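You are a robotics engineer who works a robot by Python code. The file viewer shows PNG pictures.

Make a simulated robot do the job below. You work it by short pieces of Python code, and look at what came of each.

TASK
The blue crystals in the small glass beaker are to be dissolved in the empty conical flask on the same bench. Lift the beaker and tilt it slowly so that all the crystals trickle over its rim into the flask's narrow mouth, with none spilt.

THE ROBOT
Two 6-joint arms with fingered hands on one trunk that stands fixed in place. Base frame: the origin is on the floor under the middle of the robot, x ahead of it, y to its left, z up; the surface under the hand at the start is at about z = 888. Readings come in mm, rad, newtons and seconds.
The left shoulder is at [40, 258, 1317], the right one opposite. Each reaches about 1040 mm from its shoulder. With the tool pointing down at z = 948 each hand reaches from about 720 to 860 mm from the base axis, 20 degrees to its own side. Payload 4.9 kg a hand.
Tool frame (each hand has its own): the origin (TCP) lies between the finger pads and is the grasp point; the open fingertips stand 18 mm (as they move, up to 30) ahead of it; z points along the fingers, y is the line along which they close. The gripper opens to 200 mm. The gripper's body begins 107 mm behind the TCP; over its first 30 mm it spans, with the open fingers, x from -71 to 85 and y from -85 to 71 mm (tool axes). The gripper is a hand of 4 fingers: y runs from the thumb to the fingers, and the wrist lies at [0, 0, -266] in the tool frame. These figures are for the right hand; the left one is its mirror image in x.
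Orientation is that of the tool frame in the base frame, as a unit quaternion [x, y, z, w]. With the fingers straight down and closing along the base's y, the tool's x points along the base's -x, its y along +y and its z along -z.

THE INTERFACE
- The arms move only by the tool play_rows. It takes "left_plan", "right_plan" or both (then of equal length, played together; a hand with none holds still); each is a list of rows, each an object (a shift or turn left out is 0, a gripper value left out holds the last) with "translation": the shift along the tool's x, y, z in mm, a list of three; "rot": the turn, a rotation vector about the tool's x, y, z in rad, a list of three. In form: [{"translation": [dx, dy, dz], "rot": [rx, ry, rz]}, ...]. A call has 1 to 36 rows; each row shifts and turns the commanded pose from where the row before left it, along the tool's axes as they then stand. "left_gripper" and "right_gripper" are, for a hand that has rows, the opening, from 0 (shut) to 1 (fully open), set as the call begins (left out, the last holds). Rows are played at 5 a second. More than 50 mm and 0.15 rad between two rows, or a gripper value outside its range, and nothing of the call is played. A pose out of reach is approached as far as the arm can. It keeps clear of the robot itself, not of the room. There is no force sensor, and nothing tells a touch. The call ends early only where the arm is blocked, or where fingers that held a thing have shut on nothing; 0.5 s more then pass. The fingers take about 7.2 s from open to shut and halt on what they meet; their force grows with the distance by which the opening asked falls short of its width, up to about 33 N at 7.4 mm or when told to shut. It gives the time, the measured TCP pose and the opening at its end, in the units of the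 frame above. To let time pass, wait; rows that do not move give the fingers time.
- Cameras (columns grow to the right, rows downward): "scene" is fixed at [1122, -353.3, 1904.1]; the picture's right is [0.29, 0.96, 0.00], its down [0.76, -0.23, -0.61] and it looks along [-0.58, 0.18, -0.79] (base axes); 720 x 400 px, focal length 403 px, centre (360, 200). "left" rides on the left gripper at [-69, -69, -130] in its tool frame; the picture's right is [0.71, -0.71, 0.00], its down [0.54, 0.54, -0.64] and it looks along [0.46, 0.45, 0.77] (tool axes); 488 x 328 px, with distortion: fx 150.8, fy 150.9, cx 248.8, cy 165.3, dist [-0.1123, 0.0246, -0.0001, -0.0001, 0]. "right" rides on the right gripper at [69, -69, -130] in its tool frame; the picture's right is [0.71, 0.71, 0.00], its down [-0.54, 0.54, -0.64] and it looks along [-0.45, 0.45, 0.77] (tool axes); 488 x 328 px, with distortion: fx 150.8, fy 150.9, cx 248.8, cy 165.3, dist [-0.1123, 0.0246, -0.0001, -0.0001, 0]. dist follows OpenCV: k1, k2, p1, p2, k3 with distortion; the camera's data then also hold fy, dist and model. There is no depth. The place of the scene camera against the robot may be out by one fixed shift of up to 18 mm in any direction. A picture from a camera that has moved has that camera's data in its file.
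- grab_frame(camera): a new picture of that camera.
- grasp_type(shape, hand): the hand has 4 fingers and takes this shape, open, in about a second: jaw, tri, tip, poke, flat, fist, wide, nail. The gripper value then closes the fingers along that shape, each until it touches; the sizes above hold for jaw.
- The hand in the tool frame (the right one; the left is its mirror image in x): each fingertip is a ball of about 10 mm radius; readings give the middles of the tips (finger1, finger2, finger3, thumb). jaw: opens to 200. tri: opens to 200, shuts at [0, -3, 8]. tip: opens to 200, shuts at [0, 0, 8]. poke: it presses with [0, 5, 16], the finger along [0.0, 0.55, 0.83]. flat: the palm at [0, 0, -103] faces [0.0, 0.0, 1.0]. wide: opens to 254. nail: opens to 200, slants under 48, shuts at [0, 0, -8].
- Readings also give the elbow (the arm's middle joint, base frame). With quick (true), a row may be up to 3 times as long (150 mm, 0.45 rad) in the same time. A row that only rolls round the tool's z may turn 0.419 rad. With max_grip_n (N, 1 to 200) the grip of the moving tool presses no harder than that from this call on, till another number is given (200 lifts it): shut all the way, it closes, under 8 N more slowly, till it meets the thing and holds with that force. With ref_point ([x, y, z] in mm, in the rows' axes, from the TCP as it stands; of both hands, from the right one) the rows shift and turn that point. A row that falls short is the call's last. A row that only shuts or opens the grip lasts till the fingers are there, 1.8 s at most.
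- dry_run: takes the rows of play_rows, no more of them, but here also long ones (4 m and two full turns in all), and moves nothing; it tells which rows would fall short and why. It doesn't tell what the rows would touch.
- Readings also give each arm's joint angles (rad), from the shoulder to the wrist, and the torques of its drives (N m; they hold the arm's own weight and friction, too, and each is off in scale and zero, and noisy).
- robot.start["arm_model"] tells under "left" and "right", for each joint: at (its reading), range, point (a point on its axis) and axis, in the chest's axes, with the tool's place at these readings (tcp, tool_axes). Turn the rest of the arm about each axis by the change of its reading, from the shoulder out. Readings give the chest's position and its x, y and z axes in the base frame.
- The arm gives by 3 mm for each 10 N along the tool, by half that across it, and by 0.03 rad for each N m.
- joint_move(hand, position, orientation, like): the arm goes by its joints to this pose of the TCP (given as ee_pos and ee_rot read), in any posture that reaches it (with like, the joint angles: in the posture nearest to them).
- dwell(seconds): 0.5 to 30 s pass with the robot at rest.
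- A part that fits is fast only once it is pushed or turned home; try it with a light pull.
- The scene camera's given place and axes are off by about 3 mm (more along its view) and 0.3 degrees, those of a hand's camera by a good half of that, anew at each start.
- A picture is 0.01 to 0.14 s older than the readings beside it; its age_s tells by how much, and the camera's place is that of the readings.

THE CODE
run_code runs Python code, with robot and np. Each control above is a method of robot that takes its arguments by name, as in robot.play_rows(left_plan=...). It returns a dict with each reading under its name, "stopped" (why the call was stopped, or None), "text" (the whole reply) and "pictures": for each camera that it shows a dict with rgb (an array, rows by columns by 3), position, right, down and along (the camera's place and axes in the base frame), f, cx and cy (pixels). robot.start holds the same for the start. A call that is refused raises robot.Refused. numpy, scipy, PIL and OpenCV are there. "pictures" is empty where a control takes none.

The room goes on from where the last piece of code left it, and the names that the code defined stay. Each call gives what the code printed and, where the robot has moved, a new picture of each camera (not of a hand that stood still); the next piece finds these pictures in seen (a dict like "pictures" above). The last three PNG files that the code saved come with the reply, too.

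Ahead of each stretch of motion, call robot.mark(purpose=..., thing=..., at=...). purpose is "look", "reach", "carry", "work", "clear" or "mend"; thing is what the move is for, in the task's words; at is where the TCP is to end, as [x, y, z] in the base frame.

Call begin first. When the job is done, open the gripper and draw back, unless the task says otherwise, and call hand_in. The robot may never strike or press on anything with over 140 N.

Request:
begin()

```text
The code runs in /workdir/runs/start0.
time: 0.0
left_ee_pos: [327.9, 362.4, 1317.0]
left_ee_rot: [0.001, 1.0, 0.0, 0.0]
left_grip_width: 199.6
left_shape: jaw
left_fingertips: [[-110.4, 0.0, 7.9], [0.6, 109.9, 8.0], [110.5, 0.6, 7.8], [-0.5, -110.4, 7.9]]
left_joint angles: [0.422, 2.438, 0.0, 2.206, -1.194, 1.794, -1.735]
left_joint torques: [5.71, 14.28, 0.03, -12.9, 0.09, -0.02, 0.02]
left_elbow: [-46.8, 496.6, 1587.7]
right_ee_pos: [350.8, -400.2, 1316.4]
right_ee_rot: [0.175, 0.985, -0.001, 0.0]
right_grip_width: 199.9
right_shape: jaw
right_fingertips: [[109.1, -0.4, 7.9], [-0.2, 108.9, 7.8], [-108.5, -0.2, 8.2], [0.0, -110.5, 7.8]]
right_joint angles: [0.384, 2.311, 0.0, 2.124, -1.363, 1.899, 1.71]
right_joint torques: [7.09, 15.12, 0.44, -10.14, -0.16, -0.25, -0.12]
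right_elbow: [-20.9, -532.0, 1563.1]
chest position: [-0.5, 0.2, 1316.7]
chest axes: [[1.0, 0.0, 0.0], [0.0, 1.0, 0.0], [0.0, 0.0, 1.0]]
at 0 s; pictures: scene, right, left
```

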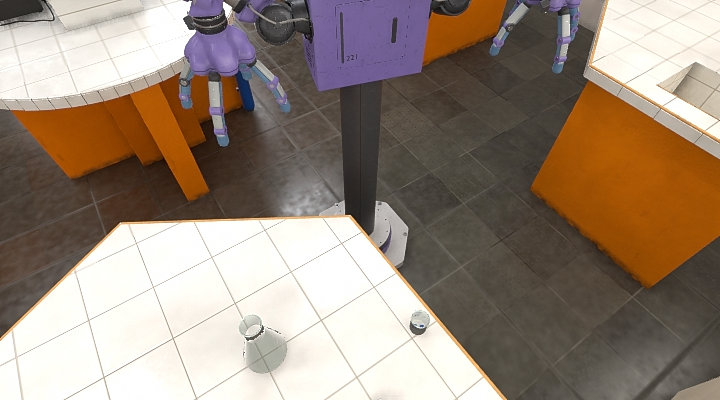

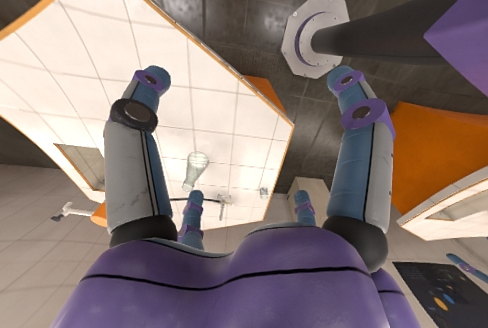

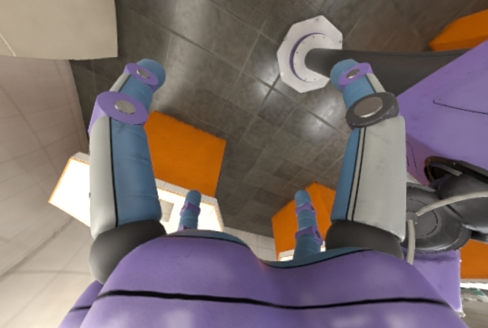

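```python
from PIL import Image
import json
s=robot.start
print(s.keys())
print(s['arm_model'])
for k,p in s['pictures'].items():
    print(k,{a:b for a,b in p.items() if a!='rgb'})
im=Image.fromarray(s['pictures']['scene']['rgb'])
im.crop((200,270,480,400)).resize((1680,780),Image.LANCZOS).save('a.png')
im=Image.fromarray(s['pictures']['right']['rgb'])
im.crop((150,120,320,240)).resize((1360,960),Image.LANCZOS).save('b.png')
```

```text
dict_keys(['stopped', 'text', 'time', 'left_ee_pos', 'left_ee_rot', 'left_grip_width', 'left_shape', 'left_fingertips', 'left_joint angles', 'left_joint torques', 'left_elbow', 'right_ee_pos', 'right_ee_rot', 'right_grip_width', 'right_shape', 'right_fingertips', 'right_joint angles', 'right_joint torques', 'right_elbow', 'chest position', 'chest axes', 'pictures', 'arm_model'])
{'left': {'at': [0.4215, 2.43857, 0.0, 2.20679, -1.19293, 1.79472, -1.73538], 'range': [[-1.15192, 2.96706], [-0.40143, 2.56563], [0.0, 0.0], [0.03491, 2.51327], [-2.86234, 2.86234], [-2.86234, 2.86234], [-3.00197, 3.00197]], 'point': [[40.0, 181.6, 0.0], [40.0, 258.1, 0.0], [5.1, 330.5, 77.9], [-46.6, 499.4, 273.2], [80.0, 467.5, 288.7], [328.8, 363.6, 265.9], [328.7, 363.6, 210.9]], 'axis': [[0.0, -1.0, 0.0], [0.9125, 0.0, 0.4091], [0.0, 0.0, 0.0], [0.2645, 0.7629, -0.5899], [-0.9195, 0.384, 0.0843], [-0.1413, 0.8544, 0.5001], [0.0008, 0.0003, 1.0]], 'slides': [False, False, False, False, False, False, False], 'tcp': [328.5, 363.5, 0.2], 'tool_axes': [[-1.0, 0.0002, 0.0008], [0.0002, 1.0, -0.0003], [-0.0008, -0.0003, -1.0]]}, 'right': {'at': [0.38467, 2.31082, 0.0, 2.12372, -1.36328, 1.89839, 1.71095], 'range': [[-1.15192, 2.96706], [-0.40143, 2.56563], [0.0, 0.0], [0.03491, 2.51327], [-2.86234, 2.86234], [-2.86234, 2.86234], [-3.00197, 3.00197]], 'point': [[40.0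, -181.7, 0.0], [40.0, -258.1, 0.0], [11.7, -340.8, 70.0], [-24.1, -533.7, 245.5], [102.2, -504.9, 268.3], [351.5, -400.0, 265.9], [351.5, -400.0, 210.9]], 'axis': [[0.0, -1.0, 0.0], [-0.9269, 0.0, -0.3753], [0.0, 0.0, 0.0], [-0.2772, 0.6743, 0.6845], [0.9217, 0.3879, -0.0089], [0.1815, 0.8468, -0.5001], [0.0, 0.0001, -1.0]], 'slides': [False, False, False, False, False, False, False], 'tcp': [351.5, -399.9, 0.2], 'tool_axes': [[-0.9389, 0.3443, 0.0001], [0.3443, 0.9389, 0.0001], [0.0, 0.0001, -1.0]]}}
scene {'position': array([1122. , -353.3, 1904.1]), 'right': array([0.2938, 0.9559, 0.    ]), 'down': array([ 0.7593, -0.2334, -0.6075]), 'along': array([-0.5807,  0.1785, -0.7943]), 'f': 403.1, 'cx': 360.0, 'cy': 200.0, 'age_s': 0.024}
right {'position': array([ 263.2, -441.3, 1447.5]), 'right': array([-4.198e-01,  9.076e-01,  1.000e-04]), 'down': array([0.6943, 0.3211, 0.6441]), 'along': array([ 0.5844,  0.2705, -0.765 ]), 'f': 150.8, 'cx': 248.8, 'cy': 165.3, 'fy': 150.9, 'dist': array([-1.123e-01,  2.460e-02, -1.000e-04, -1.000e-04,  0.000e+00]), 'model': 'radial', 'age_s': 0.049}
left {'position': array([ 398.3,  295.8, 1447.7]), 'right': array([-7.059e-01, -7.083e-01,  1.000e-04]), 'down': array([-0.5421,  0.5404,  0.6435]), 'along': array([-0.4558,  0.4542, -0.7655]), 'f': 150.8, 'cx': 248.8, 'cy': 165.3, 'fy': 150.9, 'dist': array([-1.123e-01,  2.460e-02, -1.000e-04, -1.000e-04,  0.000e+00]), 'model': 'radial', 'age_s': 0.034}
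at 0 s; pictures: a.png, b.png
```

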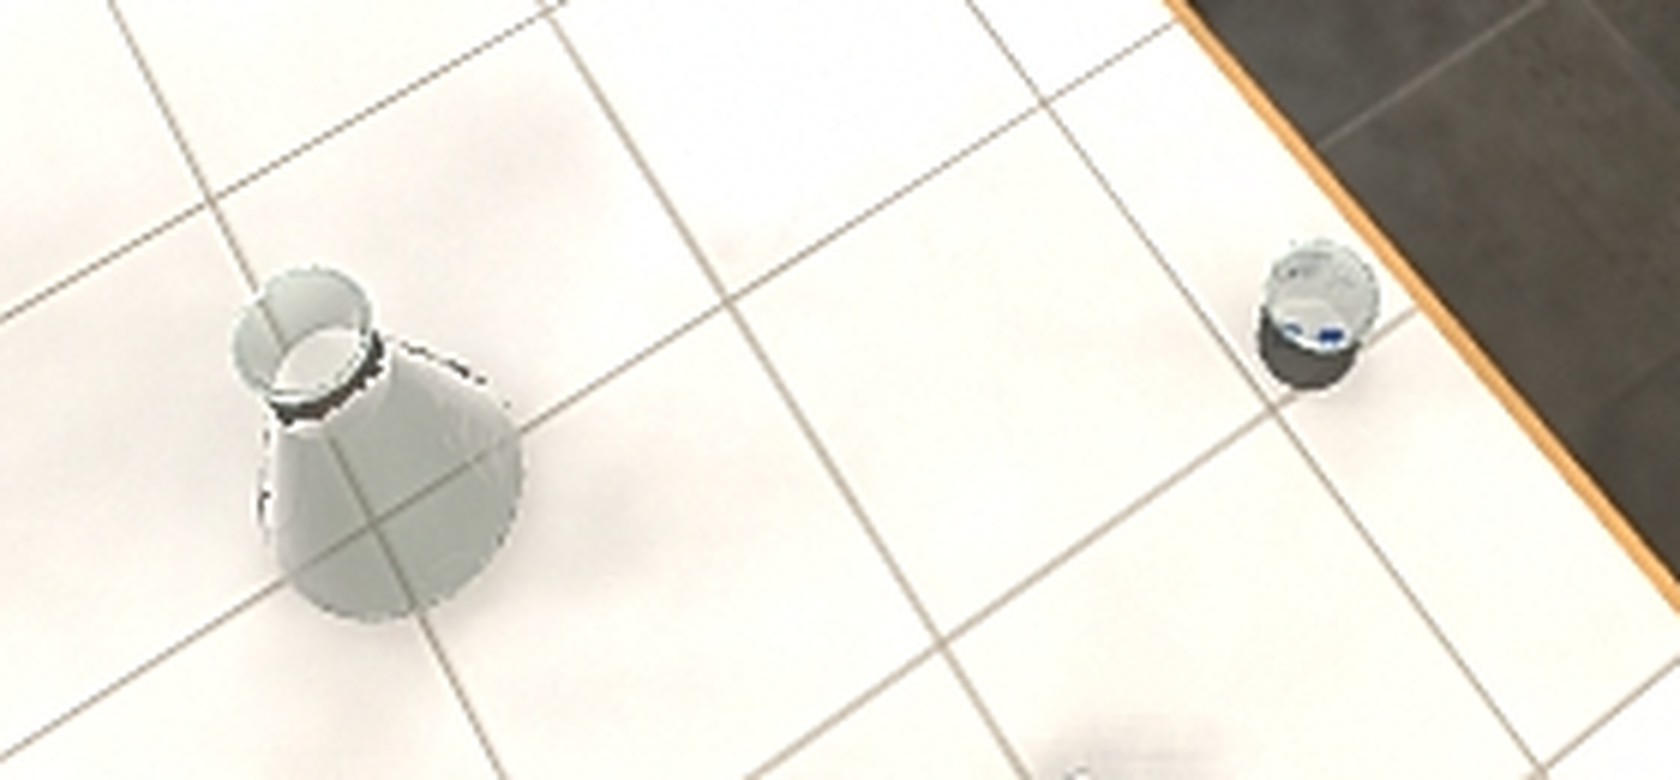

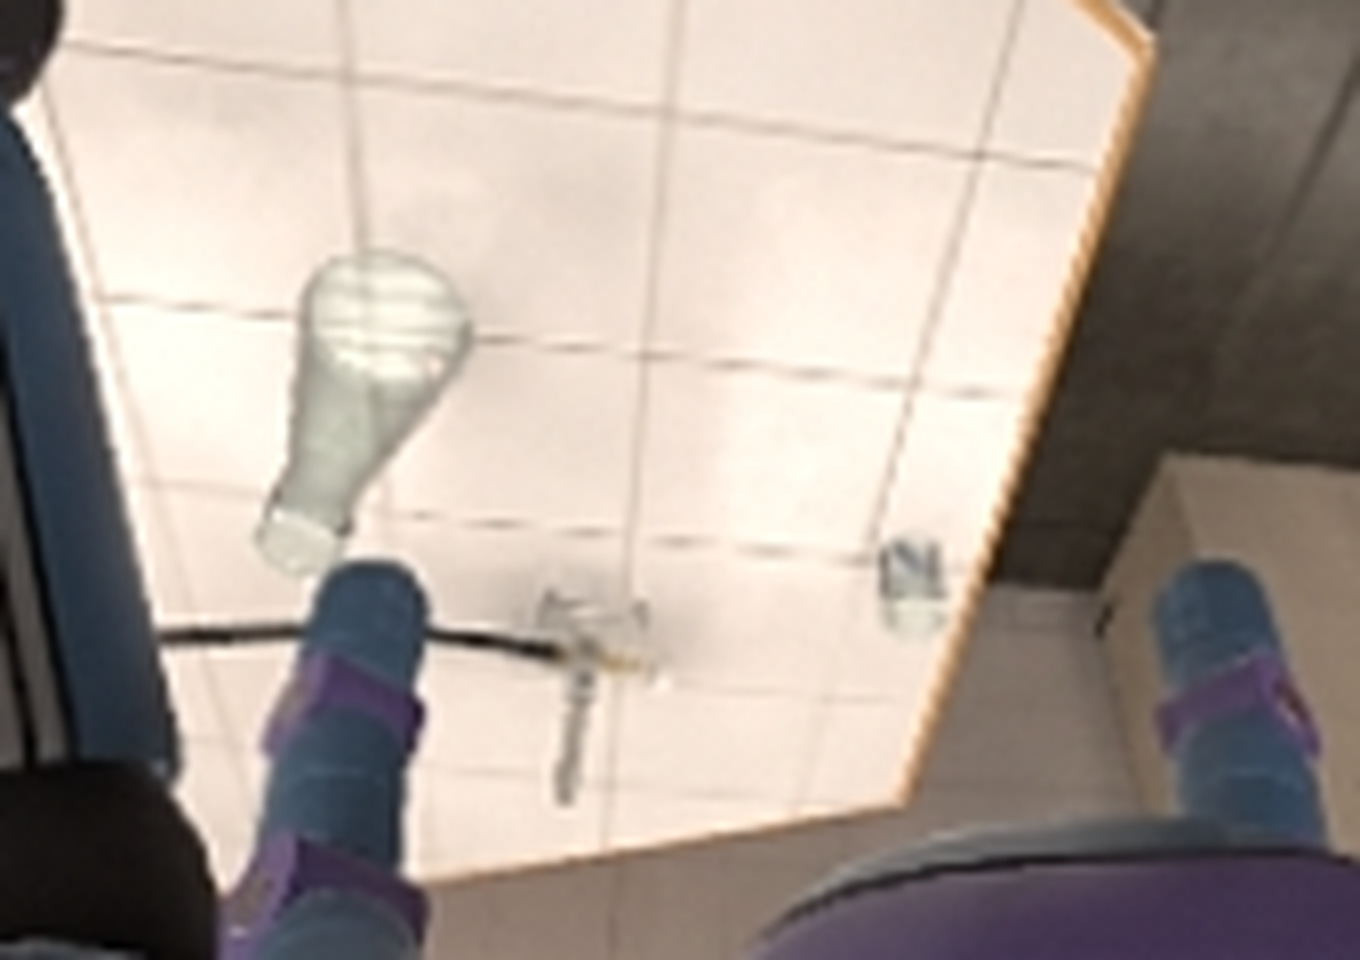

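```python
import cv2
from scipy.spatial.transform import Rotation as Rot
def ray(p,u,v):
    if 'dist' in p:
        K=np.array([[p['f'],0,p['cx']],[0,p['fy'],p['cy']],[0,0,1]])
        x,y=cv2.undistortPointsIter(np.array([[[u,v]]],float),K,np.array(p['dist']),None,None,(3,100,1e-9))[0,0]
    else:
        x,y=(u-p['cx'])/p['f'],(v-p['cy'])/p['f']
    d=x*np.array(p['right'])+y*np.array(p['down'])+np.array(p['along'])
    return np.array(p['position']),d/np.linalg.norm(d)
def onz(p,u,v,z):
    o,d=ray(p,u,v); return o+d*(z-o[2])/d[2]
def proj(p,X):
    X=np.atleast_2d(X)-np.array(p['position'])
    x=X@p['right']/(X@p['along']); y=X@p['down']/(X@p['along'])
    if 'dist' in p:
        k1,k2,p1,p2,k3=p['dist']; r2=x*x+y*y; g=1+k1*r2+k2*r2*r2+k3*r2**3
        x,y=x*g+2*p1*x*y+p2*(r2+2*x*x),y*g+p1*(r2+2*y*y)+2*p2*x*y
    return np.c_[x*p['f']+p['cx'],y*p.get('fy',p['f'])+p['cy']]
def tri(obs):
    A=np.zeros((3,3));b=np.zeros(3);rs=[ray(*o) for o in obs]
    for o,d in rs:
        M=np.eye(3)-np.outer(d,d);A+=M;b+=M@o
    X=np.linalg.solve(A,b)
    return X,[np.linalg.norm(np.cross(X-o,d)) for o,d in rs]
np.set_printoptions(precision=3,suppress=True)
S0=s['pictures']['scene'];R0=s['pictures']['right']
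sa=lambda u,v:(S0,200+u/6-.5,270+v/6-.5)
rb=lambda u,v:(R0,150+u/8-.5,120+v/8-.5)
print('flask mouth',tri([sa(303,335),rb(298,542)]))
print('beaker mouth',tri([sa(1322,297),rb(916,617)]))
print('tile',tri([sa(1275,408),rb(872,555)]),tri([sa(1043,103),rb(912,385)]),tri([sa(728,300),rb(645,355)]),tri([sa(942,648),rb(630,537)]),tri([sa(212,200),rb(350,75)]))
for n,uv in dict(c1=(350,215),c2=(122,223),e1=(505,399),e2=(0,342),fb=(265,351),bb=(418,327),burn=(382,405)).items():
    print(n,onz(S0,*uv,888))
print('burner',onz(*rb(592,615),888), 'corner',onz(*rb(905,803),888))
```

```text
flask mouth (array([ 759.144, -481.61 , 1064.033]), [np.float64(4.0133344371272734), np.float64(4.013334437127238)])
beaker mouth (array([ 811.967, -101.772,  943.522]), [np.float64(3.4525278515334867), np.float64(3.452527851533296)])
tile (array([ 830.875, -122.37 ,  881.505]), [np.float64(4.104421810043662), np.float64(4.104421810043703)]) (array([ 673.381, -174.95 ,  888.785]), [np.float64(2.8430651472224184), np.float64(2.843065147222506)]) (array([ 720.693, -332.556,  887.853]), [np.float64(3.6565877668303473), np.float64(3.6565877668302535)]) (array([ 882.273, -284.785,  884.471]), [np.float64(3.8143272506592414), np.float64(3.814327250659268)]) (array([ 610.171, -538.127,  887.392]), [np.float64(5.570721674529881), np.float64(5.570721674529811)])
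c1 [ 425.781 -171.574  888.   ]
c2 [ 250.685 -842.624  888.   ]
e1 [1028.98    24.764  888.   ]
e2 [  541.942 -1116.57    888.   ]
fb [ 758.554 -486.754  888.   ]
bb [ 813.569 -103.315  888.   ]
burn [ 957.585 -250.173  888.   ]
burner [ 971.772 -278.518  888.   ] corner [1110.866   59.663  888.   ]
at 0 s; pictures: none, as the robot has not moved
```

```python
from scipy.optimize import least_squares
am=s['arm_model']['right']; CH=np.array([0,0,1316.8])
AT=np.array(am['at']);PT=np.array(am['point']);AX=np.array(am['axis']);RG=np.array(am['range'])
act=[0,1,3,4,5,6]
def rod(a,t):
    a=a/np.linalg.norm(a);K=np.array([[0,-a[2],a[1]],[a[2],0,-a[0]],[-a[1],a[0],0]])
    return np.eye(3)+np.sin(t)*K+(1-np.cos(t))*K@K
TA=Rot.from_matrix(np.array(am['tool_axes']).T).as_matrix()
def fk(q,full=False):
    R=np.eye(3);t=np.zeros(3);ps=[];axs=[]
    for i in act:
        ps.append(R@PT[i]+t+CH);axs.append(R@AX[i])
        Ri=rod(AX[i],q[i]-AT[i]);t=t+R@(PT[i]-Ri@PT[i]);R=R@Ri
    p=R@np.array(am['tcp'])+t+CH
    return (p,R@TA,np.array(ps),np.array(axs)) if full else (p,R@TA)
def ik(p,R,q0,n=40):
    q=np.array(q0,float)
    for _ in range(n):
        pc,Rc,ps,axs=fk(q,True)
        e=np.r_[(p-pc)/300,Rot.from_matrix(R@Rc.T).as_rotvec()]
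        if np.linalg.norm(e)<1e-4:break
        J=np.r_[np.cross(axs,pc-ps).T/300,axs.T]
        d=J.T@np.linalg.solve(J@J.T+1e-4*np.eye(6),e)
        q[act]+=d*min(1,.5/np.abs(d).max())
    return q,np.linalg.norm(e)
print(fk(AT))
for e in (0.035,0.3,0.5,0.8):
    q=AT.copy();q[3]=e;_,_,ps,_=fk(q,True);print(e,np.linalg.norm(ps[4]-ps[1]))
def avg(cam,n=8):
    fr=[robot.grab_frame(camera=cam)['pictures'][cam] for _ in range(n)]
    p=dict(fr[0]);p['rgb']=np.mean([f['rgb'] for f in fr],0).round().astype(np.uint8);return p
def crop(p,box,k,name):
    im=Image.fromarray(p['rgb']).crop(box);im.resize((im.width*k,im.height*k),Image.BICUBIC).save(name)
crop(S0,(160,0,320,160),6,'a.png');crop(S0,(400,300,440,340),24,'b.png');crop(s['pictures']['left'],(0,0,488,328),3,'c.png')
```

```text
(array([ 351.5, -399.9, 1317. ]), array([[-0.939,  0.344, -0.   ],
       [ 0.344,  0.939,  0.   ],
       [ 0.   ,  0.   , -1.   ]]))
0.035 772.0675278813948
0.3 772.1810286885518
0.5 763.3036020755364
0.8 735.7514797685419
at 0 s; pictures: a.png, b.png, c.png
```

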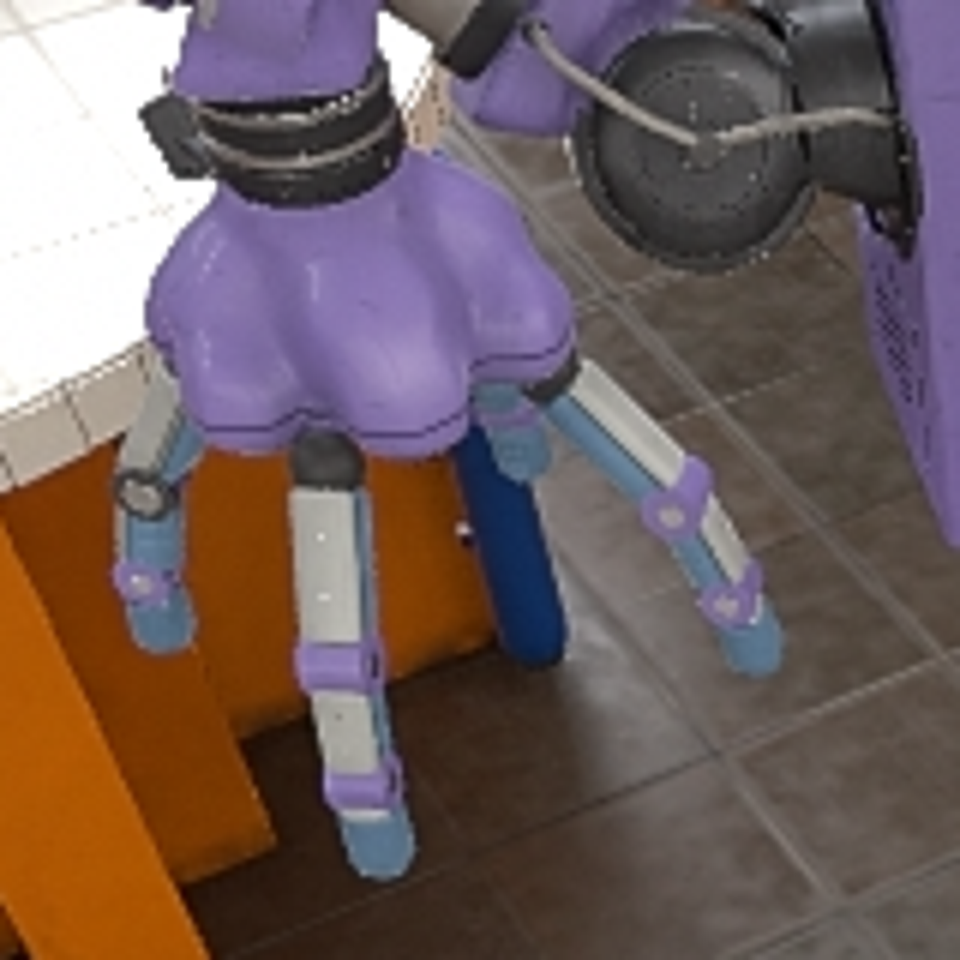

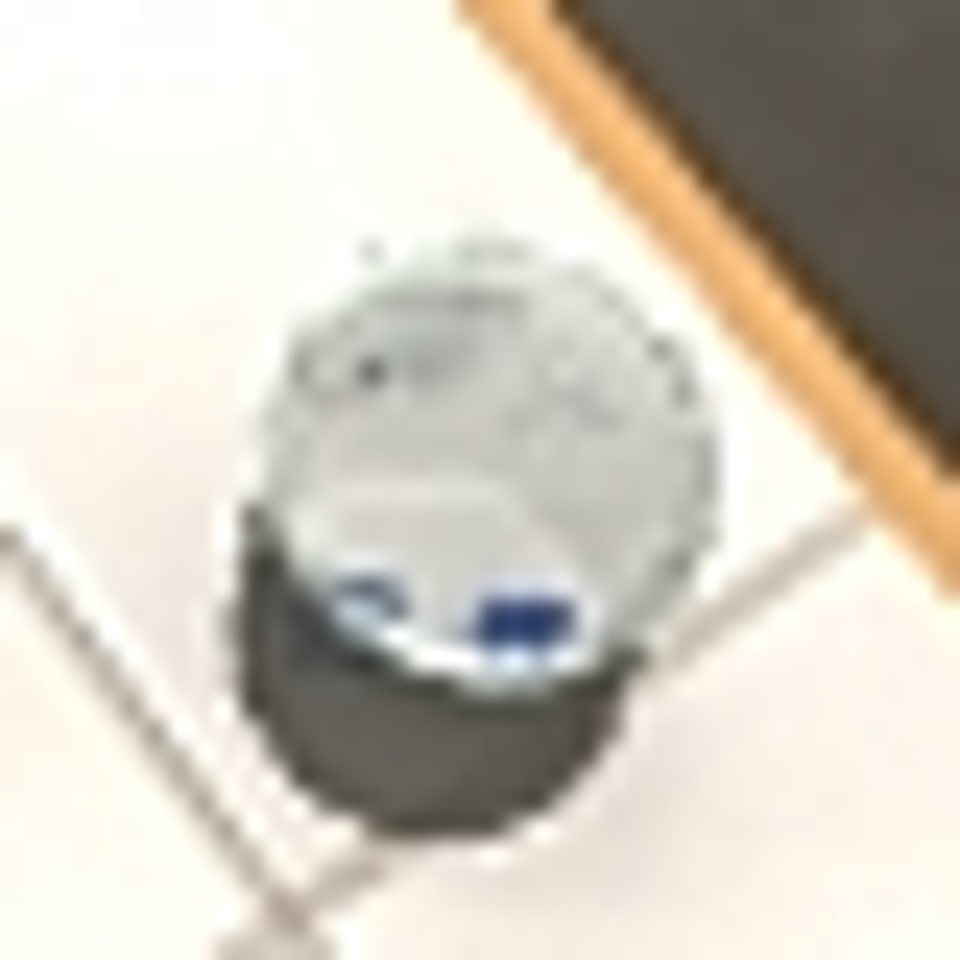

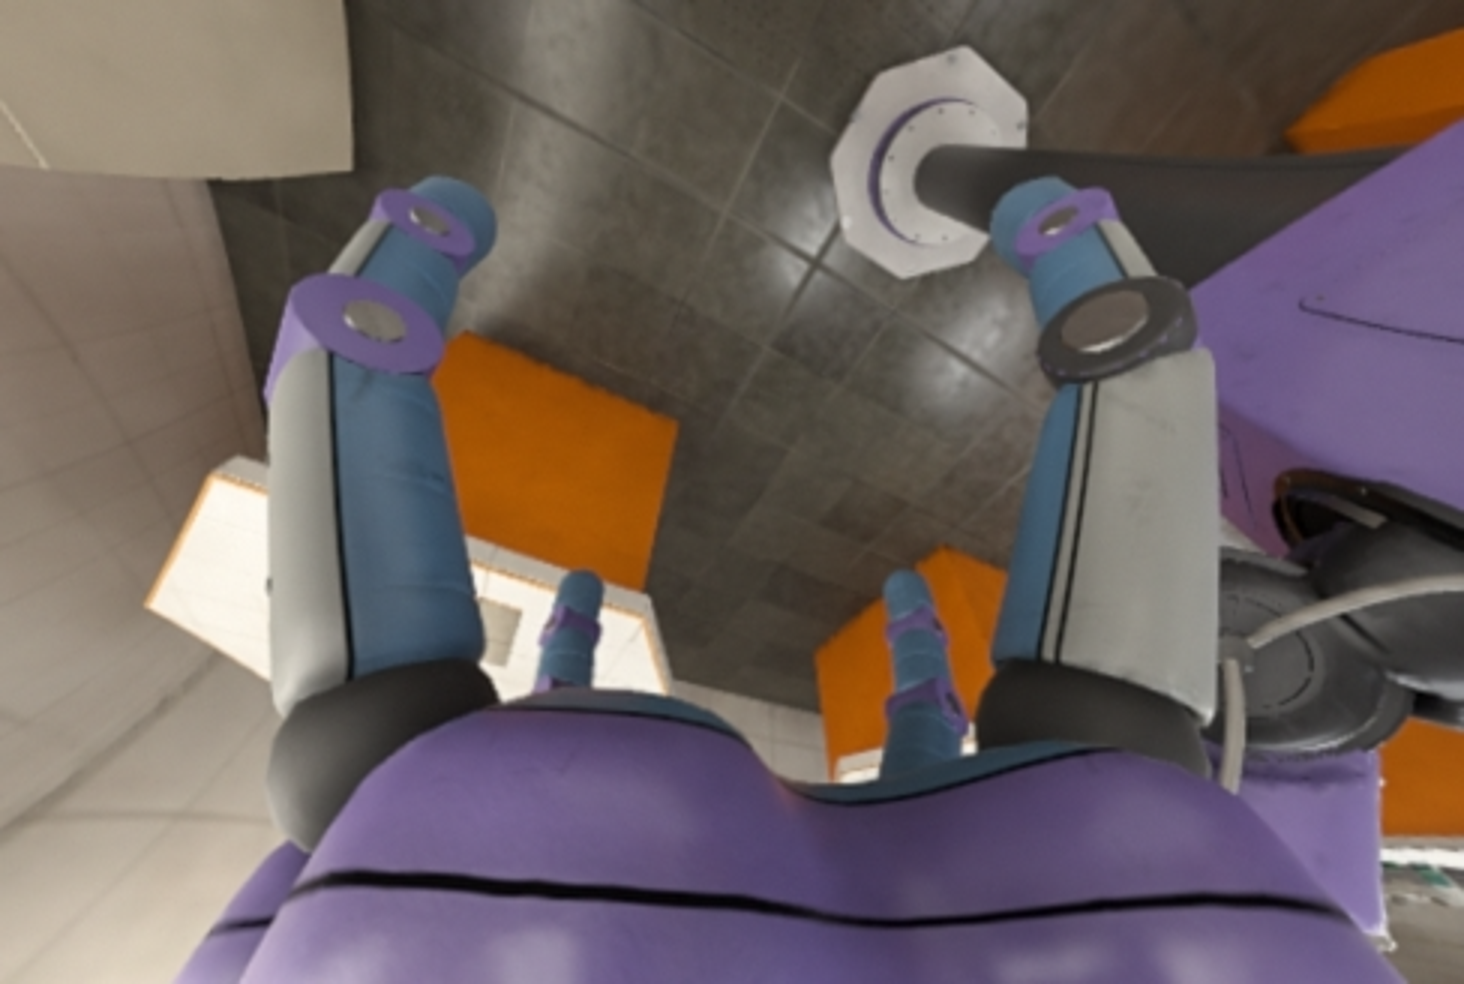

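```python
Z=np.array([0,0,1.]);TZ=888.
B0=np.array([812,-102,TZ]);F0=np.array([759,-482,TZ]);FH=176.
E0=np.array([425.8,-171.6,0]);ee=np.array([1029-425.8,24.8+171.6,0]);ee/=np.linalg.norm(ee);nn=np.array([-ee[1],ee[0],0])
rad=np.radians
def hv(a):return np.array([np.cos(rad(a)),np.sin(rad(a)),0])
def graspR(th,psi,up=1):
    h=hv(psi);z=-(np.sin(rad(th))*h+np.cos(rad(th))*Z)
    x=up*(np.sin(rad(th))*Z-np.cos(rad(th))*h);return np.c_[x,np.cross(z,x),z]
def seg(a,b,r0,r1,n=10):
    return np.c_[np.linspace(a,b,n),np.linspace(r0,r1,n)]
def handpts(tip13=(146,-5)):
    L=[]
    for sg in(1,-1):
        L.append(seg([sg*50,0,-97],[sg*tip13[0],0,tip13[1]],14,11))
    for sg in(1,-1):
        L+= [seg([0,sg*50,-97],[0,sg*72,-42],14,14,5),seg([0,sg*72,-42],[0,sg*33,8],14,10,6)]
    for a in range(0,360,45):
        L.append(seg(hv(a)*48+[0,0,-125],hv(a)*48+[0,0,-145],23,23,2))
    L+=[seg([0,0,-180],[0,0,-266],50,60,4),np.array([[69,-69,-130,25]])]
    return np.vstack(L)
HP=handpts()
def dtable(P):
    a=(P-E0)@nn;b=P[:,2]-TZ
    return np.where((a>0)&(b>0),np.hypot(a,b),np.maximum(a,b))
prof=np.array([[52,0],[54,20],[24,135],[24,170],[26,176],[0,176]],float)
def dflask(P):
    r=np.linalg.norm((P-F0)[:,:2],axis=1);z=P[:,2]-TZ;Q=np.c_[r,z];d=np.full(len(P),1e9)
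    for a,b in zip(prof[:-1],prof[1:]):
        t=np.clip((Q-a)@(b-a)/((b-a)@(b-a)),0,1);d=np.minimum(d,np.linalg.norm(Q-a-t[:,None]*(b-a),axis=1))
    ins=(z<176)&(r<np.interp(z,prof[:-1,1],prof[:-1,0]));return np.where(ins,-d,d)
def iks(p,R):
    out=[]
    for j4 in(-2,-.7,.7,2):
      for j5 in(-1.2,1.2):
        q,e=ik(p,R,[.6,1.5,0,1.2,j4,j5,0])
        q=(q+np.pi)%(2*np.pi)-np.pi
        if e<1e-3 and not any(np.abs(q-o).max()<.05 for o in out):out.append(q)
    return out
for th in(35,45,55,65):
  for psi in(125,135,145,155):
    R=graspR(th,psi);p=B0+Z*30-8*R[:,2]
    P=HP[:,:3]@R.T+p;c=dtable(P)-HP[:,3]
    print(th,psi,'clr %.0f %.0f'%(c[:20].min(),c[20:].min()),'wrist %.0f'%np.linalg.norm(p-266*R[:,2]-[40,-258,1317]),[q[act].round(2) for q in iks(p,R)])
```

```text
35 125 clr 47 20 wrist 759 [array([ 1.01, -0.4 ,  0.56, -0.27, -1.73, -2.85]), array([-1.51, -2.74,  0.56, -1.02,  1.22, -0.2 ]), array([-1.51, -2.74,  0.56,  2.8 , -1.22, -2.67]), array([ 1.01, -0.4 ,  0.56,  1.81,  1.73, -0.78])]
35 135 clr 39 20 wrist 734 [array([ 0.86, -0.41,  0.81, -0.29, -1.69, -3.13]), array([-1.38, -2.73,  0.81, -0.95,  0.96, -0.17]), array([-1.38, -2.73,  0.81,  2.7 , -0.96, -2.81]), array([ 0.86, -0.41,  0.81,  1.83,  1.69, -1.01])]
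35 145 clr 29 20 wrist 711 [array([-1.29, -2.73,  0.98,  2.61, -0.74, -2.95]), array([ 0.76, -0.41,  0.98,  1.91,  1.63, -1.22]), array([-1.29, -2.73,  0.98, -0.91,  0.74, -0.19]), array([ 0.76, -0.41,  0.98, -0.26, -1.63,  2.9 ])]
35 155 clr 15 20 wrist 690 [array([ 0.69, -0.39,  1.11, -0.19, -1.58,  2.65]), array([-1.23, -2.75,  1.11, -0.89,  0.54, -0.24]), array([ 0.69, -0.39,  1.11,  2.02,  1.58, -1.42]), array([-1.23, -2.75,  1.11,  2.52, -0.54, -3.11])]
45 125 clr 41 20 wrist 760 [array([-1.56, -2.7 ,  0.54,  2.6 , -1.28, -2.49]), array([-1.56, -2.7 ,  0.54, -1.26,  1.28, -0.06]), array([ 0.96, -0.45,  0.54,  1.61,  1.67, -0.66]), array([ 0.96, -0.45,  0.54, -0.52, -1.67, -2.79])]
45 135 clr 33 20 wrist 729 [array([ 0.77, -0.46,  0.85, -0.57, -1.56, -3.11]), array([-1.4 , -2.68,  0.85, -1.22,  0.99,  0.07]), array([ 0.77, -0.46,  0.85,  1.65,  1.56, -0.89]), array([-1.4 , -2.68,  0.85,  2.45, -0.99, -2.54])]
45 145 clr 23 20 wrist 700 [array([ 0.65, -0.46,  1.05, -0.54, -1.45,  2.88]), array([-1.3 , -2.68,  1.05, -1.27,  0.75,  0.17]), array([-1.3 , -2.68,  1.05,  2.26, -0.75, -2.58]), array([ 0.65, -0.46,  1.05,  1.76,  1.45, -1.1 ])]
45 155 clr 10 20 wrist 674 [array([-1.23, -2.69,  1.2 ,  2.  , -0.54, -2.56]), array([ 0.57, -0.45,  1.2 ,  1.92,  1.36, -1.31]), array([-1.23, -2.69,  1.2 , -1.41,  0.54,  0.31]), array([ 0.57, -0.45,  1.2 , -0.45, -1.36,  2.6 ])]
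55 125 clr 26 20 wrist 767 [array([-1.68, -2.67,  0.44,  2.42, -1.41, -2.34]), array([-1.68, -2.67,  0.44, -1.53,  1.41, -0.  ]), array([ 0.96, -0.47,  0.44,  1.42,  1.62, -0.49]), array([ 0.96, -0.47,  0.44, -0.75, -1.62, -2.67])]
55 135 clr 20 20 wrist 731 [array([ 0.71, -0.49,  0.84, -0.85, -1.45, -3.04]), array([-1.46, -2.65,  0.84, -1.5 ,  1.1 ,  0.24]), array([-1.46, -2.65,  0.84,  2.24, -1.1 , -2.31]), array([ 0.71, -0.49,  0.84,  1.46,  1.45, -0.73])]
55 145 clr 11 20 wrist 697 [array([ 0.57, -0.5 ,  1.07, -0.84, -1.27,  2.93]), array([-1.35, -2.64,  1.07, -1.6 ,  0.87,  0.43]), array([-1.35, -2.64,  1.07,  1.99, -0.87, -2.25])]
55 155 clr 0 20 wrist 667 [array([ 0.47, -0.49,  1.23, -0.73, -1.13,  2.62]), array([ 0.47, -0.49,  1.23,  1.8 ,  1.13, -1.14]), array([-1.27, -2.65,  1.23, -1.83,  0.69,  0.66]), array([-1.27, -2.65,  1.23,  1.67, -0.69, -2.12])]
65 125 clr 6 20 wrist 778 []
65 135 clr 1 20 wrist 739 [array([-1.56, -2.63,  0.77,  2.08, -1.27, -2.12]), array([-1.56, -2.63,  0.77, -1.77,  1.27,  0.31]), array([ 0.68, -0.51,  0.77,  1.25,  1.37, -0.53]), array([ 0.68, -0.51,  0.77, -1.12, -1.37, -2.9 ])]
65 145 clr -6 20 wrist 702 [array([ 0.51, -0.52,  1.04, -1.14, -1.13,  3.07]), array([ 0.51, -0.52,  1.04,  1.39,  1.13, -0.69]), array([-1.43, -2.62,  1.04,  1.83, -1.06, -2.02]), array([-1.43, -2.62,  1.04, -1.88,  1.06,  0.56])]
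65 155 clr -14 20 wrist 669 [array([-1.35, -2.64,  1.22,  1.52, -0.92, -1.86]), array([ 0.4 , -0.5 ,  1.22,  1.62,  0.92, -0.89]), array([-1.35, -2.64,  1.22, -2.11,  0.92,  0.8 ]), array([ 0.4 , -0.5 ,  1.22, -1.04, -0.92,  2.74])]
at 0 s; pictures: none, as the robot has not moved
```

```python
L0=s['pictures']['left'];Rl=Rot.from_quat(s['left_ee_rot']).as_matrix();pl=np.array(s['left_ee_pos'])
for n,(u,v),ax in[('th pip',(1105,320),0),('th dip',(1060,220),0),('f1 pip',(375,322),1),('f1 dip',(430,220),1)]:
    o,d=ray(L0,u/3-.5,v/3-.5);o=Rl.T@(o-pl);d=Rl.T@d
    print(n,[(o+d*(-w-o[ax])/d[ax]).round(0) for w in(10,12,14)])
def pourpose(th,phi,tilt,az=0,gh=30,H=58,r=23,back=6,above=10,up=1):
    # beaker frame: x = pour direction, z = up; hand stands at azimuth 180+phi
    Rg=graspR(th,180+phi,up);pg=Z*gh-8*Rg[:,2]
    Rb=rod(Z,rad(az))@rod(np.array([0,1.,0]),rad(tilt))
    lip=F0+Z*(FH+above)-back*hv(az)
    return lip+Rb@(pg-np.array([r,0,H])),Rb@Rg
for th in(0,15,25,32):
  for phi in(0,20,30,40,50,60,70,90):
    o=[]
    for tilt in(90,105,120,135,150):
        p,R=pourpose(th,phi,tilt);P=HP[:,:3]@R.T+p;c=dflask(P)-HP[:,3]
        o.append('%3.0f/%3.0f/%3.0f t%3.0f'%(c[:20].min(),c[20:42].min(),c[42:].min(),(P[:,2]-TZ-HP[:,3]).min()))
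    print(th,phi,' | '.join(o))
```

```text
th pip [array([-10., -95., -55.]), array([-12., -94., -57.]), array([-14., -93., -60.])]
th dip [array([ -10., -110.,  -15.]), array([ -12., -108.,  -18.]), array([ -14., -107.,  -22.])]
f1 pip [array([-97., -10., -63.]), array([-96., -12., -65.]), array([-95., -14., -68.])]
f1 dip [array([-111.,  -10.,  -25.]), array([-109.,  -12.,  -28.]), array([-108.,  -14.,  -32.])]
0 0 -47/ 28/ 52 t 52 | -42/ 30/ 40 t 60 | -38/ 29/ 18 t 23 | -42/ 28/ -8 t-32 | -38/ 25/-35 t-76
0 20  -5/ 16/ 52 t 61 |  -8/ 16/ 43 t 69 | -13/ 17/ 22 t 23 | -18/ 17/ -3 t-32 | -24/ 16/-28 t-76
0 30  14/  9/ 52 t 72 |   8/ 10/ 41 t 79 |   1/ 11/ 20 t 23 |  -6/ 12/ -5 t-32 | -16/ 10/-31 t-76
0 40  29/  2/ 52 t 86 |  22/  3/ 40 t 85 |  14/  5/ 18 t 23 |   4/  6/ -7 t-32 |  -7/  2/-35 t-76
0 50  37/ -2/ 52 t104 |  32/ -2/ 40 t 85 |  25/ -0/ 18 t 23 |  15/  2/ -7 t-32 |   2/ -7/-35 t-76
0 60  41/ -8/ 52 t125 |  39/ -6/ 41 t 85 |  34/ -4/ 20 t 23 |  23/ -8/ -5 t-32 |  10/-16/-31 t-76
0 70  45/-17/ 52 t127 |  43/-15/ 43 t 85 |  40/-15/ 22 t 23 |  31/-19/ -3 t-32 |  18/-24/-28 t-76
0 90  55/-32/ 52 t123 |  51/-36/ 40 t 85 |  48/-35/ 18 t 23 |  44/-38/ -8 t-32 |  32/-40/-35 t-76
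15 0 -34/ 29/ 61 t 60 | -45/ 33/ 57 t 58 | -39/ 33/ 49 t 65 | -42/ 31/ 27 t 25 | -37/ 28/  1 t-32
15 20   0/ 19/ 61 t 69 |  -7/ 21/ 58 t 66 | -12/ 21/ 50 t 72 | -17/ 21/ 28 t 22 | -23/ 20/  2 t-34
15 30  21/ 13/ 60 t 79 |  11/ 14/ 58 t 76 |   3/ 15/ 49 t 81 |  -6/ 15/ 28 t 18 | -15/ 16/  3 t-37
15 40  33/  6/ 59 t 93 |  25/  8/ 56 t 90 |  15/  9/ 44 t 75 |   5/ 10/ 23 t 13 |  -7/ 11/ -1 t-40
15 50  36/  1/ 57 t110 |  33/  2/ 55 t106 |  26/  3/ 40 t 67 |  14/  5/ 18 t  7 |   1/  7/ -7 t-45
15 60  39/ -4/ 56 t129 |  37/ -3/ 53 t121 |  32/ -2/ 37 t 58 |  22/  1/ 14 t -0 |   7/  3/-12 t-50
15 70  43/-10/ 55 t132 |  40/ -7/ 51 t110 |  37/ -5/ 34 t 49 |  28/ -3/ 10 t -8 |  12/  0/-16 t-55
15 90  50/-27/ 53 t123 |  45/-25/ 42 t 87 |  43/-22/ 23 t 28 |  36/-20/  1 t-25 |  19/-18/-21 t-67
25 0  -9/ 29/ 70 t 71 | -39/ 33/ 65 t 63 | -42/ 35/ 62 t 62 | -37/ 34/ 49 t 68 | -42/ 31/ 25 t  5
25 20  11/ 20/ 70 t 79 |  -4/ 23/ 64 t 70 | -11/ 24/ 62 t 69 | -17/ 24/ 48 t 63 | -23/ 23/ 25 t  1
25 30  29/ 14/ 69 t 88 |  16/ 17/ 64 t 79 |   5/ 18/ 62 t 77 |  -5/ 18/ 47 t 57 | -14/ 18/ 24 t -3
25 40  34/  8/ 66 t101 |  29/ 11/ 62 t 92 |  17/ 12/ 59 t 88 |   6/ 13/ 42 t 49 |  -6/ 14/ 21 t -9
25 50  37/  3/ 63 t116 |  35/  5/ 60 t107 |  27/  6/ 55 t100 |  15/  8/ 36 t 39 |   1/ 10/ 15 t-16
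25 60  40/ -2/ 61 t135 |  37/ -0/ 58 t124 |  33/  1/ 49 t 86 |  22/  3/ 30 t 27 |   6/  6/  8 t-24
25 70  43/ -6/ 59 t135 |  39/ -4/ 56 t129 |  37/ -3/ 44 t 70 |  27/ -1/ 23 t 14 |  11/  3/  0 t-34
25 90  49/-22/ 55 t123 |  43/-18/ 47 t 91 |  41/-12/ 30 t 36 |  33/ -7/ 10 t-14 |  15/ -3/-14 t-53
32 0   8/ 29/ 77 t 81 | -21/ 33/ 71 t 69 | -49/ 36/ 67 t 63 | -41/ 35/ 62 t 66 | -42/ 33/ 41 t 33
32 20  22/ 20/ 77 t 88 |   2/ 23/ 70 t 75 | -10/ 25/ 66 t 70 | -17/ 26/ 61 t 71 | -23/ 25/ 40 t 29
32 30  35/ 15/ 75 t 97 |  20/ 18/ 70 t 84 |   7/ 20/ 66 t 77 |  -4/ 21/ 60 t 77 | -14/ 20/ 38 t 23
32 40  37/  9/ 72 t108 |  33/ 12/ 67 t 95 |  20/ 14/ 65 t 87 |   7/ 15/ 55 t 76 |  -6/ 16/ 36 t 16
32 50  39/  4/ 68 t123 |  36/  7/ 64 t109 |  29/  8/ 62 t100 |  16/ 10/ 49 t 64 |   2/ 12/ 30 t  7
32 60  41/ -1/ 65 t140 |  38/  2/ 62 t125 |  34/  3/ 58 t107 |  23/  5/ 41 t 49 |   7/  8/ 22 t -3
32 70  44/ -4/ 62 t136 |  39/ -2/ 59 t134 |  37/ -1/ 51 t 87 |  28/  1/ 33 t 33 |  11/  5/ 14 t-15
32 90  48/-18/ 56 t123 |  42/-13/ 51 t 95 |  39/ -7/ 36 t 44 |  32/ -4/ 16 t -2 |  15/ -0/ -4 t-39
at 0 s; pictures: none, as the robot has not moved
```

```python
for th in(26,30,33):
  for psi in(135,145,150,155):
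    R=graspR(th,psi);p=B0+Z*30-8*R[:,2];P=HP[:,:3]@R.T+p;c=dtable(P)-HP[:,3]
    print(th,psi,round(c[:20].min()),ik(p,R,[.8,-.4,0,1,1.9,1.6,-1.2])[0].round(3),ik(p+Z*120,R,[.8,-.4,0,1,1.9,1.6,-1.2])[0][1].round(3))
th,psi=30,148
for up in(1,-1):
  Rg=graspR(th,psi,up);pg=B0+Z*30-8*Rg[:,2]
  for q0 in [q for q in iks(pg,Rg) if q[1]>-1]:
    for phi in(45,-45):
      az0=psi-180-phi
      for az in range(-260,261,20):
        if np.cos(rad(az-163))<0.1 or abs(az-az0)>200:continue
        pe,Re=pourpose(th,phi,50,az,up=up,above=40);path=[]
        for t in np.linspace(0,1,15):
            _,R=pourpose(th,phi,50*t*t,az0+(az-az0)*t,up=up);path.append((pg+(pe-pg)*np.array([t,t,1-(1-t)**2]),R))
        path+=[pourpose(th,phi,t,az,up=up) for t in range(55,141,5)]
        q=q0;Q=[];ok=True
        for p,R in path:
            q,e=ik(p,R,q);Q.append(q)
            if e>1e-2:ok=False;break
        Q=np.array(Q)[:,act];m=np.minimum(Q-RG[act,0],RG[act,1]-Q).min(0)
        if ok and m[[0,2,3,4,5]].min()>0:print(up,phi,'az',az0,az,'q0',q0[4:].round(1),'end',Q[-1].round(1),'marg',m.round(2),'min q5 %.2f'%np.abs(Q[:,4]).min(),'step %.2f'%np.abs(np.diff(Q[15:],axis=0)).max())
```

```text
26 135 46 [ 0.955 -0.355  0.     0.726  1.991  1.783 -1.083] -0.374
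26 145 36 [ 0.872 -0.351  0.     0.873  2.036  1.76  -1.292] -0.37
26 150 30 [ 0.84  -0.346  0.     0.93   2.069  1.748 -1.392] -0.365
26 155 22 [ 0.813 -0.339  0.     0.979  2.108  1.736 -1.491] -0.358
30 135 43 [ 0.91  -0.38   0.     0.772  1.917  1.746 -1.057] -0.403
30 145 32 [ 0.82  -0.377  0.     0.928  1.977  1.706 -1.265] -0.4
30 150 26 [ 0.786 -0.371  0.     0.99   2.018  1.687 -1.365] -0.395
30 155 19 [ 0.757 -0.363  0.     1.043  2.066  1.67  -1.465] -0.387
33 135 41 [ 0.879 -0.398  0.     0.799  1.864  1.714 -1.032] -0.424
33 145 30 [ 0.784 -0.396  0.     0.963  1.934  1.66  -1.239] -0.422
33 150 24 [ 0.747 -0.39   0.     1.028  1.982  1.636 -1.34 ] -0.417
33 155 16 [ 0.717 -0.382  0.     1.084  2.037  1.615 -1.441] -0.409
1 -45 az 13 80 q0 [-0.1 -1.7  2.8] end [ 0.7 -0.   0.8 -1.5 -1.7  1.2] marg [1.85 0.03 0.75 1.32 0.39 0.16] min q5 1.66 step 0.14
1 -45 az 13 100 q0 [-0.1 -1.7  2.8] end [ 0.4  0.   1.2 -1.7 -1.2  1.1] marg [1.58 0.03 0.93 1.17 0.47 0.16] min q5 1.16 step 0.14
1 -45 az 13 120 q0 [-0.1 -1.7  2.8] end [ 0.3  0.2  1.4 -1.8 -0.8  1.1] marg [1.41 0.03 0.8  1.1  0.53 0.16] min q5 0.75 step 0.21
1 -45 az 13 140 q0 [-0.1 -1.7  2.8] end [ 0.2  0.4  1.5 -2.  -0.5  1.5] marg [1.3  0.03 0.73 0.83 0.56 0.16] min q5 0.40 step 0.39
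1 -45 az 13 160 q0 [-0.1 -1.7  2.8] end [ 0.2  0.5  1.4  0.1  0.5 -0.9] marg [1.27 0.03 0.82 1.53 0.57 0.16] min q5 0.06 step 0.49
1 45 az -77 -240 q0 [ 2.   1.7 -1.3] end [ 0.9 -0.   0.5  0.5  1.9  2.2] marg [1.54 0.03 0.27 0.86 0.48 0.77] min q5 1.69 step 0.16
1 45 az -77 -220 q0 [ 2.   1.7 -1.3] end [0.5 0.  1.1 0.7 1.3 2.4] marg [1.65 0.03 0.65 0.86 0.48 0.58] min q5 1.23 step 0.14
1 45 az -77 -200 q0 [ 2.   1.7 -1.3] end [0.3 0.1 1.4 0.9 0.9 2.7] marg [1.45 0.03 0.78 0.68 0.5  0.31] min q5 0.81 step 0.21
-1 -45 az 13 80 q0 [-0.1 -1.7 -0.3] end [ 0.7 -0.   0.8 -1.5 -1.7 -1.9] marg [1.85 0.03 0.75 1.32 0.39 0.84] min q5 1.66 step 0.14
-1 -45 az 13 100 q0 [-0.1 -1.7 -0.3] end [ 0.4  0.   1.2 -1.7 -1.2 -2.1] marg [1.58 0.03 0.93 1.17 0.47 0.45] min q5 1.16 step 0.14
-1 -45 az 13 120 q0 [-0.1 -1.7 -0.3] end [ 0.3  0.2  1.4 -1.8 -0.8 -2. ] marg [1.41 0.03 0.8  1.1  0.53 0.15] min q5 0.75 step 0.21
at 0 s; pictures: none, as the robot has not moved
```

```python
th,psi,up,phi=29,148,-1,-45
Rg=graspR(th,psi,up);pg=B0+Z*30-8*Rg[:,2]
p1=np.array([760,-125,1090.])
q1,e=ik(p1,Rg,[.8,-.37,0,1,-.1,-1.7,-.3]);print(q1,e,ik(pg,Rg,q1))
for t in np.linspace(0,1,11):
    p,R=fk(AT+(q1-AT)*t);P=HP[:,:3]@R.T+p;print(round(t,1),p.round(),R[:,2].round(2),(dflask(P)-HP[:,3]).min().round(),(dtable(P)-HP[:,3]).min().round())
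def rows(p0,R0_,path):
    out=[]
    for p,R in path:
        out.append({'translation':(R0_.T@(p-p0)).tolist(),'rot':Rot.from_matrix(R0_.T@R).as_rotvec().tolist()});p0,R0_=p,R
    return out
def pose(r):return np.array(r['right_ee_pos']),Rot.from_quat(r['right_ee_rot']).as_matrix()
print(robot.dry_run(right_plan=rows(*pose(s),[(p1,Rg)]))['text'])
```

```text
[ 0.836 -0.421  0.     1.35   0.136 -2.229 -0.238] 4.287195692707984e-05 (array([ 0.812, -0.367,  0.   ,  0.954, -0.084, -1.71 , -0.289]), np.float64(7.954686988280103e-05))
0.0 [ 352. -400. 1317.] [-0.  0. -1.] 346.0 411.0
0.1 [ 460. -359. 1346.] [ 0.36  0.36 -0.86] 373.0 396.0
0.2 [ 549. -333. 1426.] [ 0.62  0.64 -0.46] 383.0 415.0
0.3 [ 613. -358. 1524.] [0.74 0.67 0.06] 375.0 487.0
0.4 [ 661. -438. 1586.] [0.76 0.42 0.49] 373.0 507.0
0.5 [ 708. -536. 1574.] [ 0.76 -0.01  0.65] 336.0 452.0
0.6 [ 763. -597. 1482.] [ 0.77 -0.41  0.5 ] 251.0 402.0
0.7 [ 814. -578. 1342.] [ 0.78 -0.62  0.11] 143.0 319.0
0.8 [ 841. -469. 1206.] [ 0.74 -0.59 -0.32] 94.0 210.0
0.9 [ 823. -302. 1116.] [ 0.61 -0.42 -0.67] 128.0 124.0
1.0 [ 760. -125. 1090.] [ 0.41 -0.26 -0.87] 278.0 131.0
right hand would fall short: row 1 (row 1: joint 2 at its end (1 is at the shoulder); short by 480.0 mm and 0.489 rad; no clear posture reaches the last pose from here; it does with the tool turned by [-0.035, 0.244, -0.087] rad about the base axes)
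right fingertips at the last pose, as now bent (base frame): [[683.0, -76.0, 1032.0], [822.0, -34.0, 1085.0], [845.0, -177.0, 1137.0], [706.0, -219.0, 1084.0]]
at 0 s; pictures: scene
```

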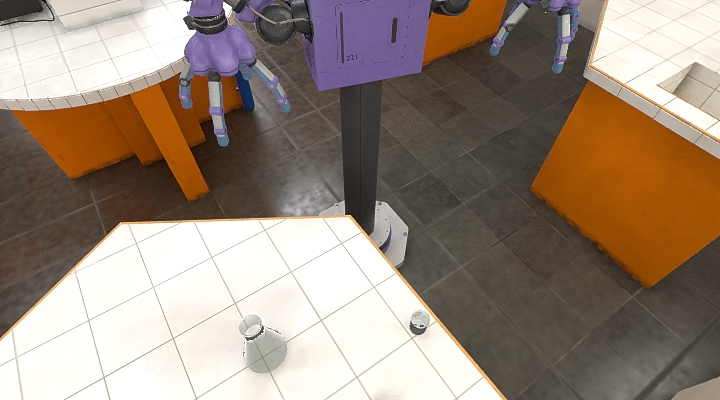

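```python
for p1 in (np.array([775,-160,1080.]),np.array([740,-185,1110.]),pg):
    q1,e=ik(p1,Rg,[.8,-.37,0,1,-.1,-1.7,-.3]);print(q1,e)
    print(robot.dry_run(right_plan=rows(*pose(s),[(p1,Rg)]))['text'])
```

```text
[ 0.847 -0.339  0.     1.329  0.198 -2.202 -0.261] 3.942676521489215e-05
right hand would fall short: row 1 (row 1: joint 2 at its end (1 is at the shoulder); short by 474.0 mm and 0.489 rad; no clear posture reaches the last pose from here; it does with the tool turned by [-0.035, 0.244, -0.087] rad about the base axes)
right fingertips at the last pose, as now bent (base frame): [[698.0, -111.0, 1021.0], [837.0, -69.0, 1074.0], [860.0, -212.0, 1127.0], [721.0, -254.0, 1074.0]]
[ 0.806 -0.333  0.     1.505  0.301 -2.384 -0.231] 1.7962815107680102e-07
right hand would fall short: row 1 (row 1: joint 2 at its end (1 is at the shoulder); short by 423.0 mm and 0.471 rad; no clear posture reaches the last pose from here; it does with the tool turned by [-0.035, 0.244, -0.087] rad about the base axes)
right fingertips at the last pose, as now bent (base frame): [[663.0, -136.0, 1051.0], [802.0, -94.0, 1104.0], [825.0, -237.0, 1157.0], [686.0, -280.0, 1104.0]]
[ 0.812 -0.367  0.     0.954 -0.084 -1.71  -0.289] 3.271688492680501e-06
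right hand would fall short: row 1 (row 1: joint 2 at its end (1 is at the shoulder); short by 590.0 mm and 0.489 rad; no clear posture reaches the last pose from here; it does with the tool turned by [0.227, 0.07, 0.087] rad about the base axes)
right fingertips at the last pose, as now bent (base frame): [[732.0, -50.0, 867.0], [870.0, -8.0, 920.0], [894.0, -151.0, 972.0], [754.0, -194.0, 919.0]]
at 0 s; pictures: scene
```

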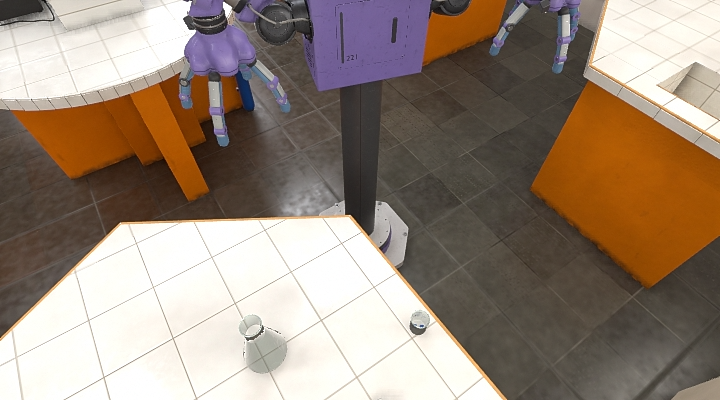

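```python
import re,time
def dr(p,R,frm=None):
    t=robot.dry_run(right_plan=rows(*(frm or pose(s)),[(p,R)]))['text'];return t.split('\n')[0]
t0=time.time()
for p,rv in((np.array([775,-160,1080.]),[-0.035, 0.244, -0.087]),(np.array([740,-185,1110.]),[-0.035, 0.244, -0.087]),(np.array([760,-125,1090.]),[-0.035, 0.244, -0.087]),(pg,[0.227, 0.07, 0.087])):
    R=Rot.from_rotvec(rv).as_matrix()@Rg
    print([q.round(2) for q in iks(p,R) if q[1]>-1],dr(p,R))
for y in(-130,-160,-200,-260,-330):
  for u in(1,-1):
    p=np.array([790,y,1040.]);R=graspR(29,148,u)
    print(y,u,[q.round(2) for q in iks(p,R) if q[1]>-1],dr(p,R)[-150:])
print(time.time()-t0)
```

```text
[array([ 1.08, -0.29,  0.  ,  0.96,  1.66,  2.47,  1.26]), array([ 1.08, -0.29,  0.  ,  0.96,  0.44, -2.47,  0.03])] right hand would fall short: row 1 (row 1: joint 2 at its end (1 is at the shoulder); short by 481.0 mm and 0.401 rad; another posture of the arm reaches the last pose)
[array([ 1.  , -0.29,  0.  ,  1.19,  1.35,  2.78,  0.89]), array([ 1.  , -0.29,  0.  ,  1.19,  0.64, -2.78,  0.18])] right hand would fall short: row 1 (row 1: joint 2 at its end (1 is at the shoulder); short by 432.0 mm and 0.384 rad; another posture of the arm reaches the last pose)
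[array([ 1.07, -0.36,  0.  ,  0.98,  1.56,  2.54,  1.22]), array([ 1.07, -0.36,  0.  ,  0.98,  0.44, -2.54,  0.11])] right hand would fall short: row 1 (row 1: joint 2 at its end (1 is at the shoulder); short by 488.0 mm and 0.401 rad; another posture of the arm reaches the last pose)
[array([ 0.82, -0.27,  0.  ,  1.01,  0.3 , -1.79, -0.36])] right hand would fall short: row 1 (row 1: joint 2 at its end (1 is at the shoulder); short by 579.0 mm and 0.332 rad; another posture of the arm reaches the last pose)
-130 1 [array([ 0.84, -0.37,  0.  ,  1.21,  0.09, -2.05,  2.87]), array([ 0.84, -0.37,  0.  ,  1.21,  1.86,  2.05, -1.65])]  542.0 mm and 2.723 rad; no clear posture reaches the last pose from here; it does with the tool turned by [0.14, 0.227, 0.0] rad about the base axes)
-130 -1 [array([ 0.84, -0.37,  0.  ,  1.21,  0.09, -2.05, -0.28])]  513.0 mm and 0.471 rad; no clear posture reaches the last pose from here; it does with the tool turned by [0.14, 0.227, 0.0] rad about the base axes)
-160 1 [array([ 0.83, -0.32,  0.  ,  1.25,  0.14, -2.07,  2.84]), array([ 0.83, -0.32,  0.  ,  1.25,  1.89,  2.07, -1.7 ])] .0 mm and 2.705 rad; no clear posture reaches the last pose from here; it does with the tool turned by [0.192, -0.122, 0.122] rad about the base axes)
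-160 -1 [array([ 0.83, -0.32,  0.  ,  1.25,  0.14, -2.07, -0.3 ]), array([ 0.83, -0.32,  0.  ,  1.25,  1.89,  2.07,  1.45])]  499.0 mm and 0.471 rad; no clear posture reaches the last pose from here; it does with the tool turned by [0.14, 0.227, 0.0] rad about the base axes)
-200 1 [array([ 0.82, -0.25,  0.  ,  1.3 ,  0.22, -2.09,  2.82]), array([ 2.01, -0.22,  0.  , -0.96, -0.18, -0.83,  2.82]), array([ 0.82, -0.25,  0.  ,  1.29,  1.94,  2.09, -1.75])] all short: row 1 (row 1: joint 2 at its end (1 is at the shoulder); short by 509.0 mm and 2.705 rad; another posture of the arm reaches the last pose)
-200 -1 [array([ 0.82, -0.25,  0.  ,  1.3 ,  0.22, -2.09, -0.32])] all short: row 1 (row 1: joint 2 at its end (1 is at the shoulder); short by 476.0 mm and 0.471 rad; another posture of the arm reaches the last pose)
-260 1 [array([ 2.02, -0.12,  0.  , -1.  , -0.23, -0.77,  2.74]), array([ 0.8 , -0.13,  0.  ,  1.34,  2.03,  2.11, -1.8 ])] all short: row 1 (row 1: joint 2 at its end (1 is at the shoulder); short by 486.0 mm and 2.653 rad; another posture of the arm reaches the last pose)
-260 -1 [array([ 0.8 , -0.13,  0.  ,  1.34,  0.34, -2.11, -0.35])] all short: row 1 (row 1: joint 2 at its end (1 is at the shoulder); short by 442.0 mm and 0.454 rad; another posture of the arm reaches the last pose)
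-330 1 [array([-0.94,  3.13,  0.  ,  1.35,  2.69, -0.56,  2.74]), array([-0.94,  3.13,  0.  ,  1.35, -0.74,  0.56, -0.68]), array([ 2.03,  0.01,  0.  , -1.01,  2.5 ,  0.72, -0.88]), array([ 0.8 ,  0.01,  0.  ,  1.35,  2.16,  2.12, -1.84]), array([ 0.8 ,  0.01,  0.  ,  1.35,  0.47, -2.12,  2.76])] all short: row 1 (row 1: joint 2 at its end (1 is at the shoulder); short by 464.0 mm and 2.601 rad; another posture of the arm reaches the last pose)
-330 -1 [array([ 0.8 ,  0.01,  0.  ,  1.35,  0.47, -2.12, -0.38]), array([-0.94,  3.13,  0.  ,  1.35, -0.74,  0.56,  2.46]), array([-0.94,  3.13,  0.  ,  1.35,  2.69, -0.56, -0.4 ])] all short: row 1 (row 1: joint 2 at its end (1 is at the shoulder); short by 406.0 mm and 0.419 rad; another posture of the arm reaches the last pose)
4.895523548126221
at 0 s; pictures: scene
```

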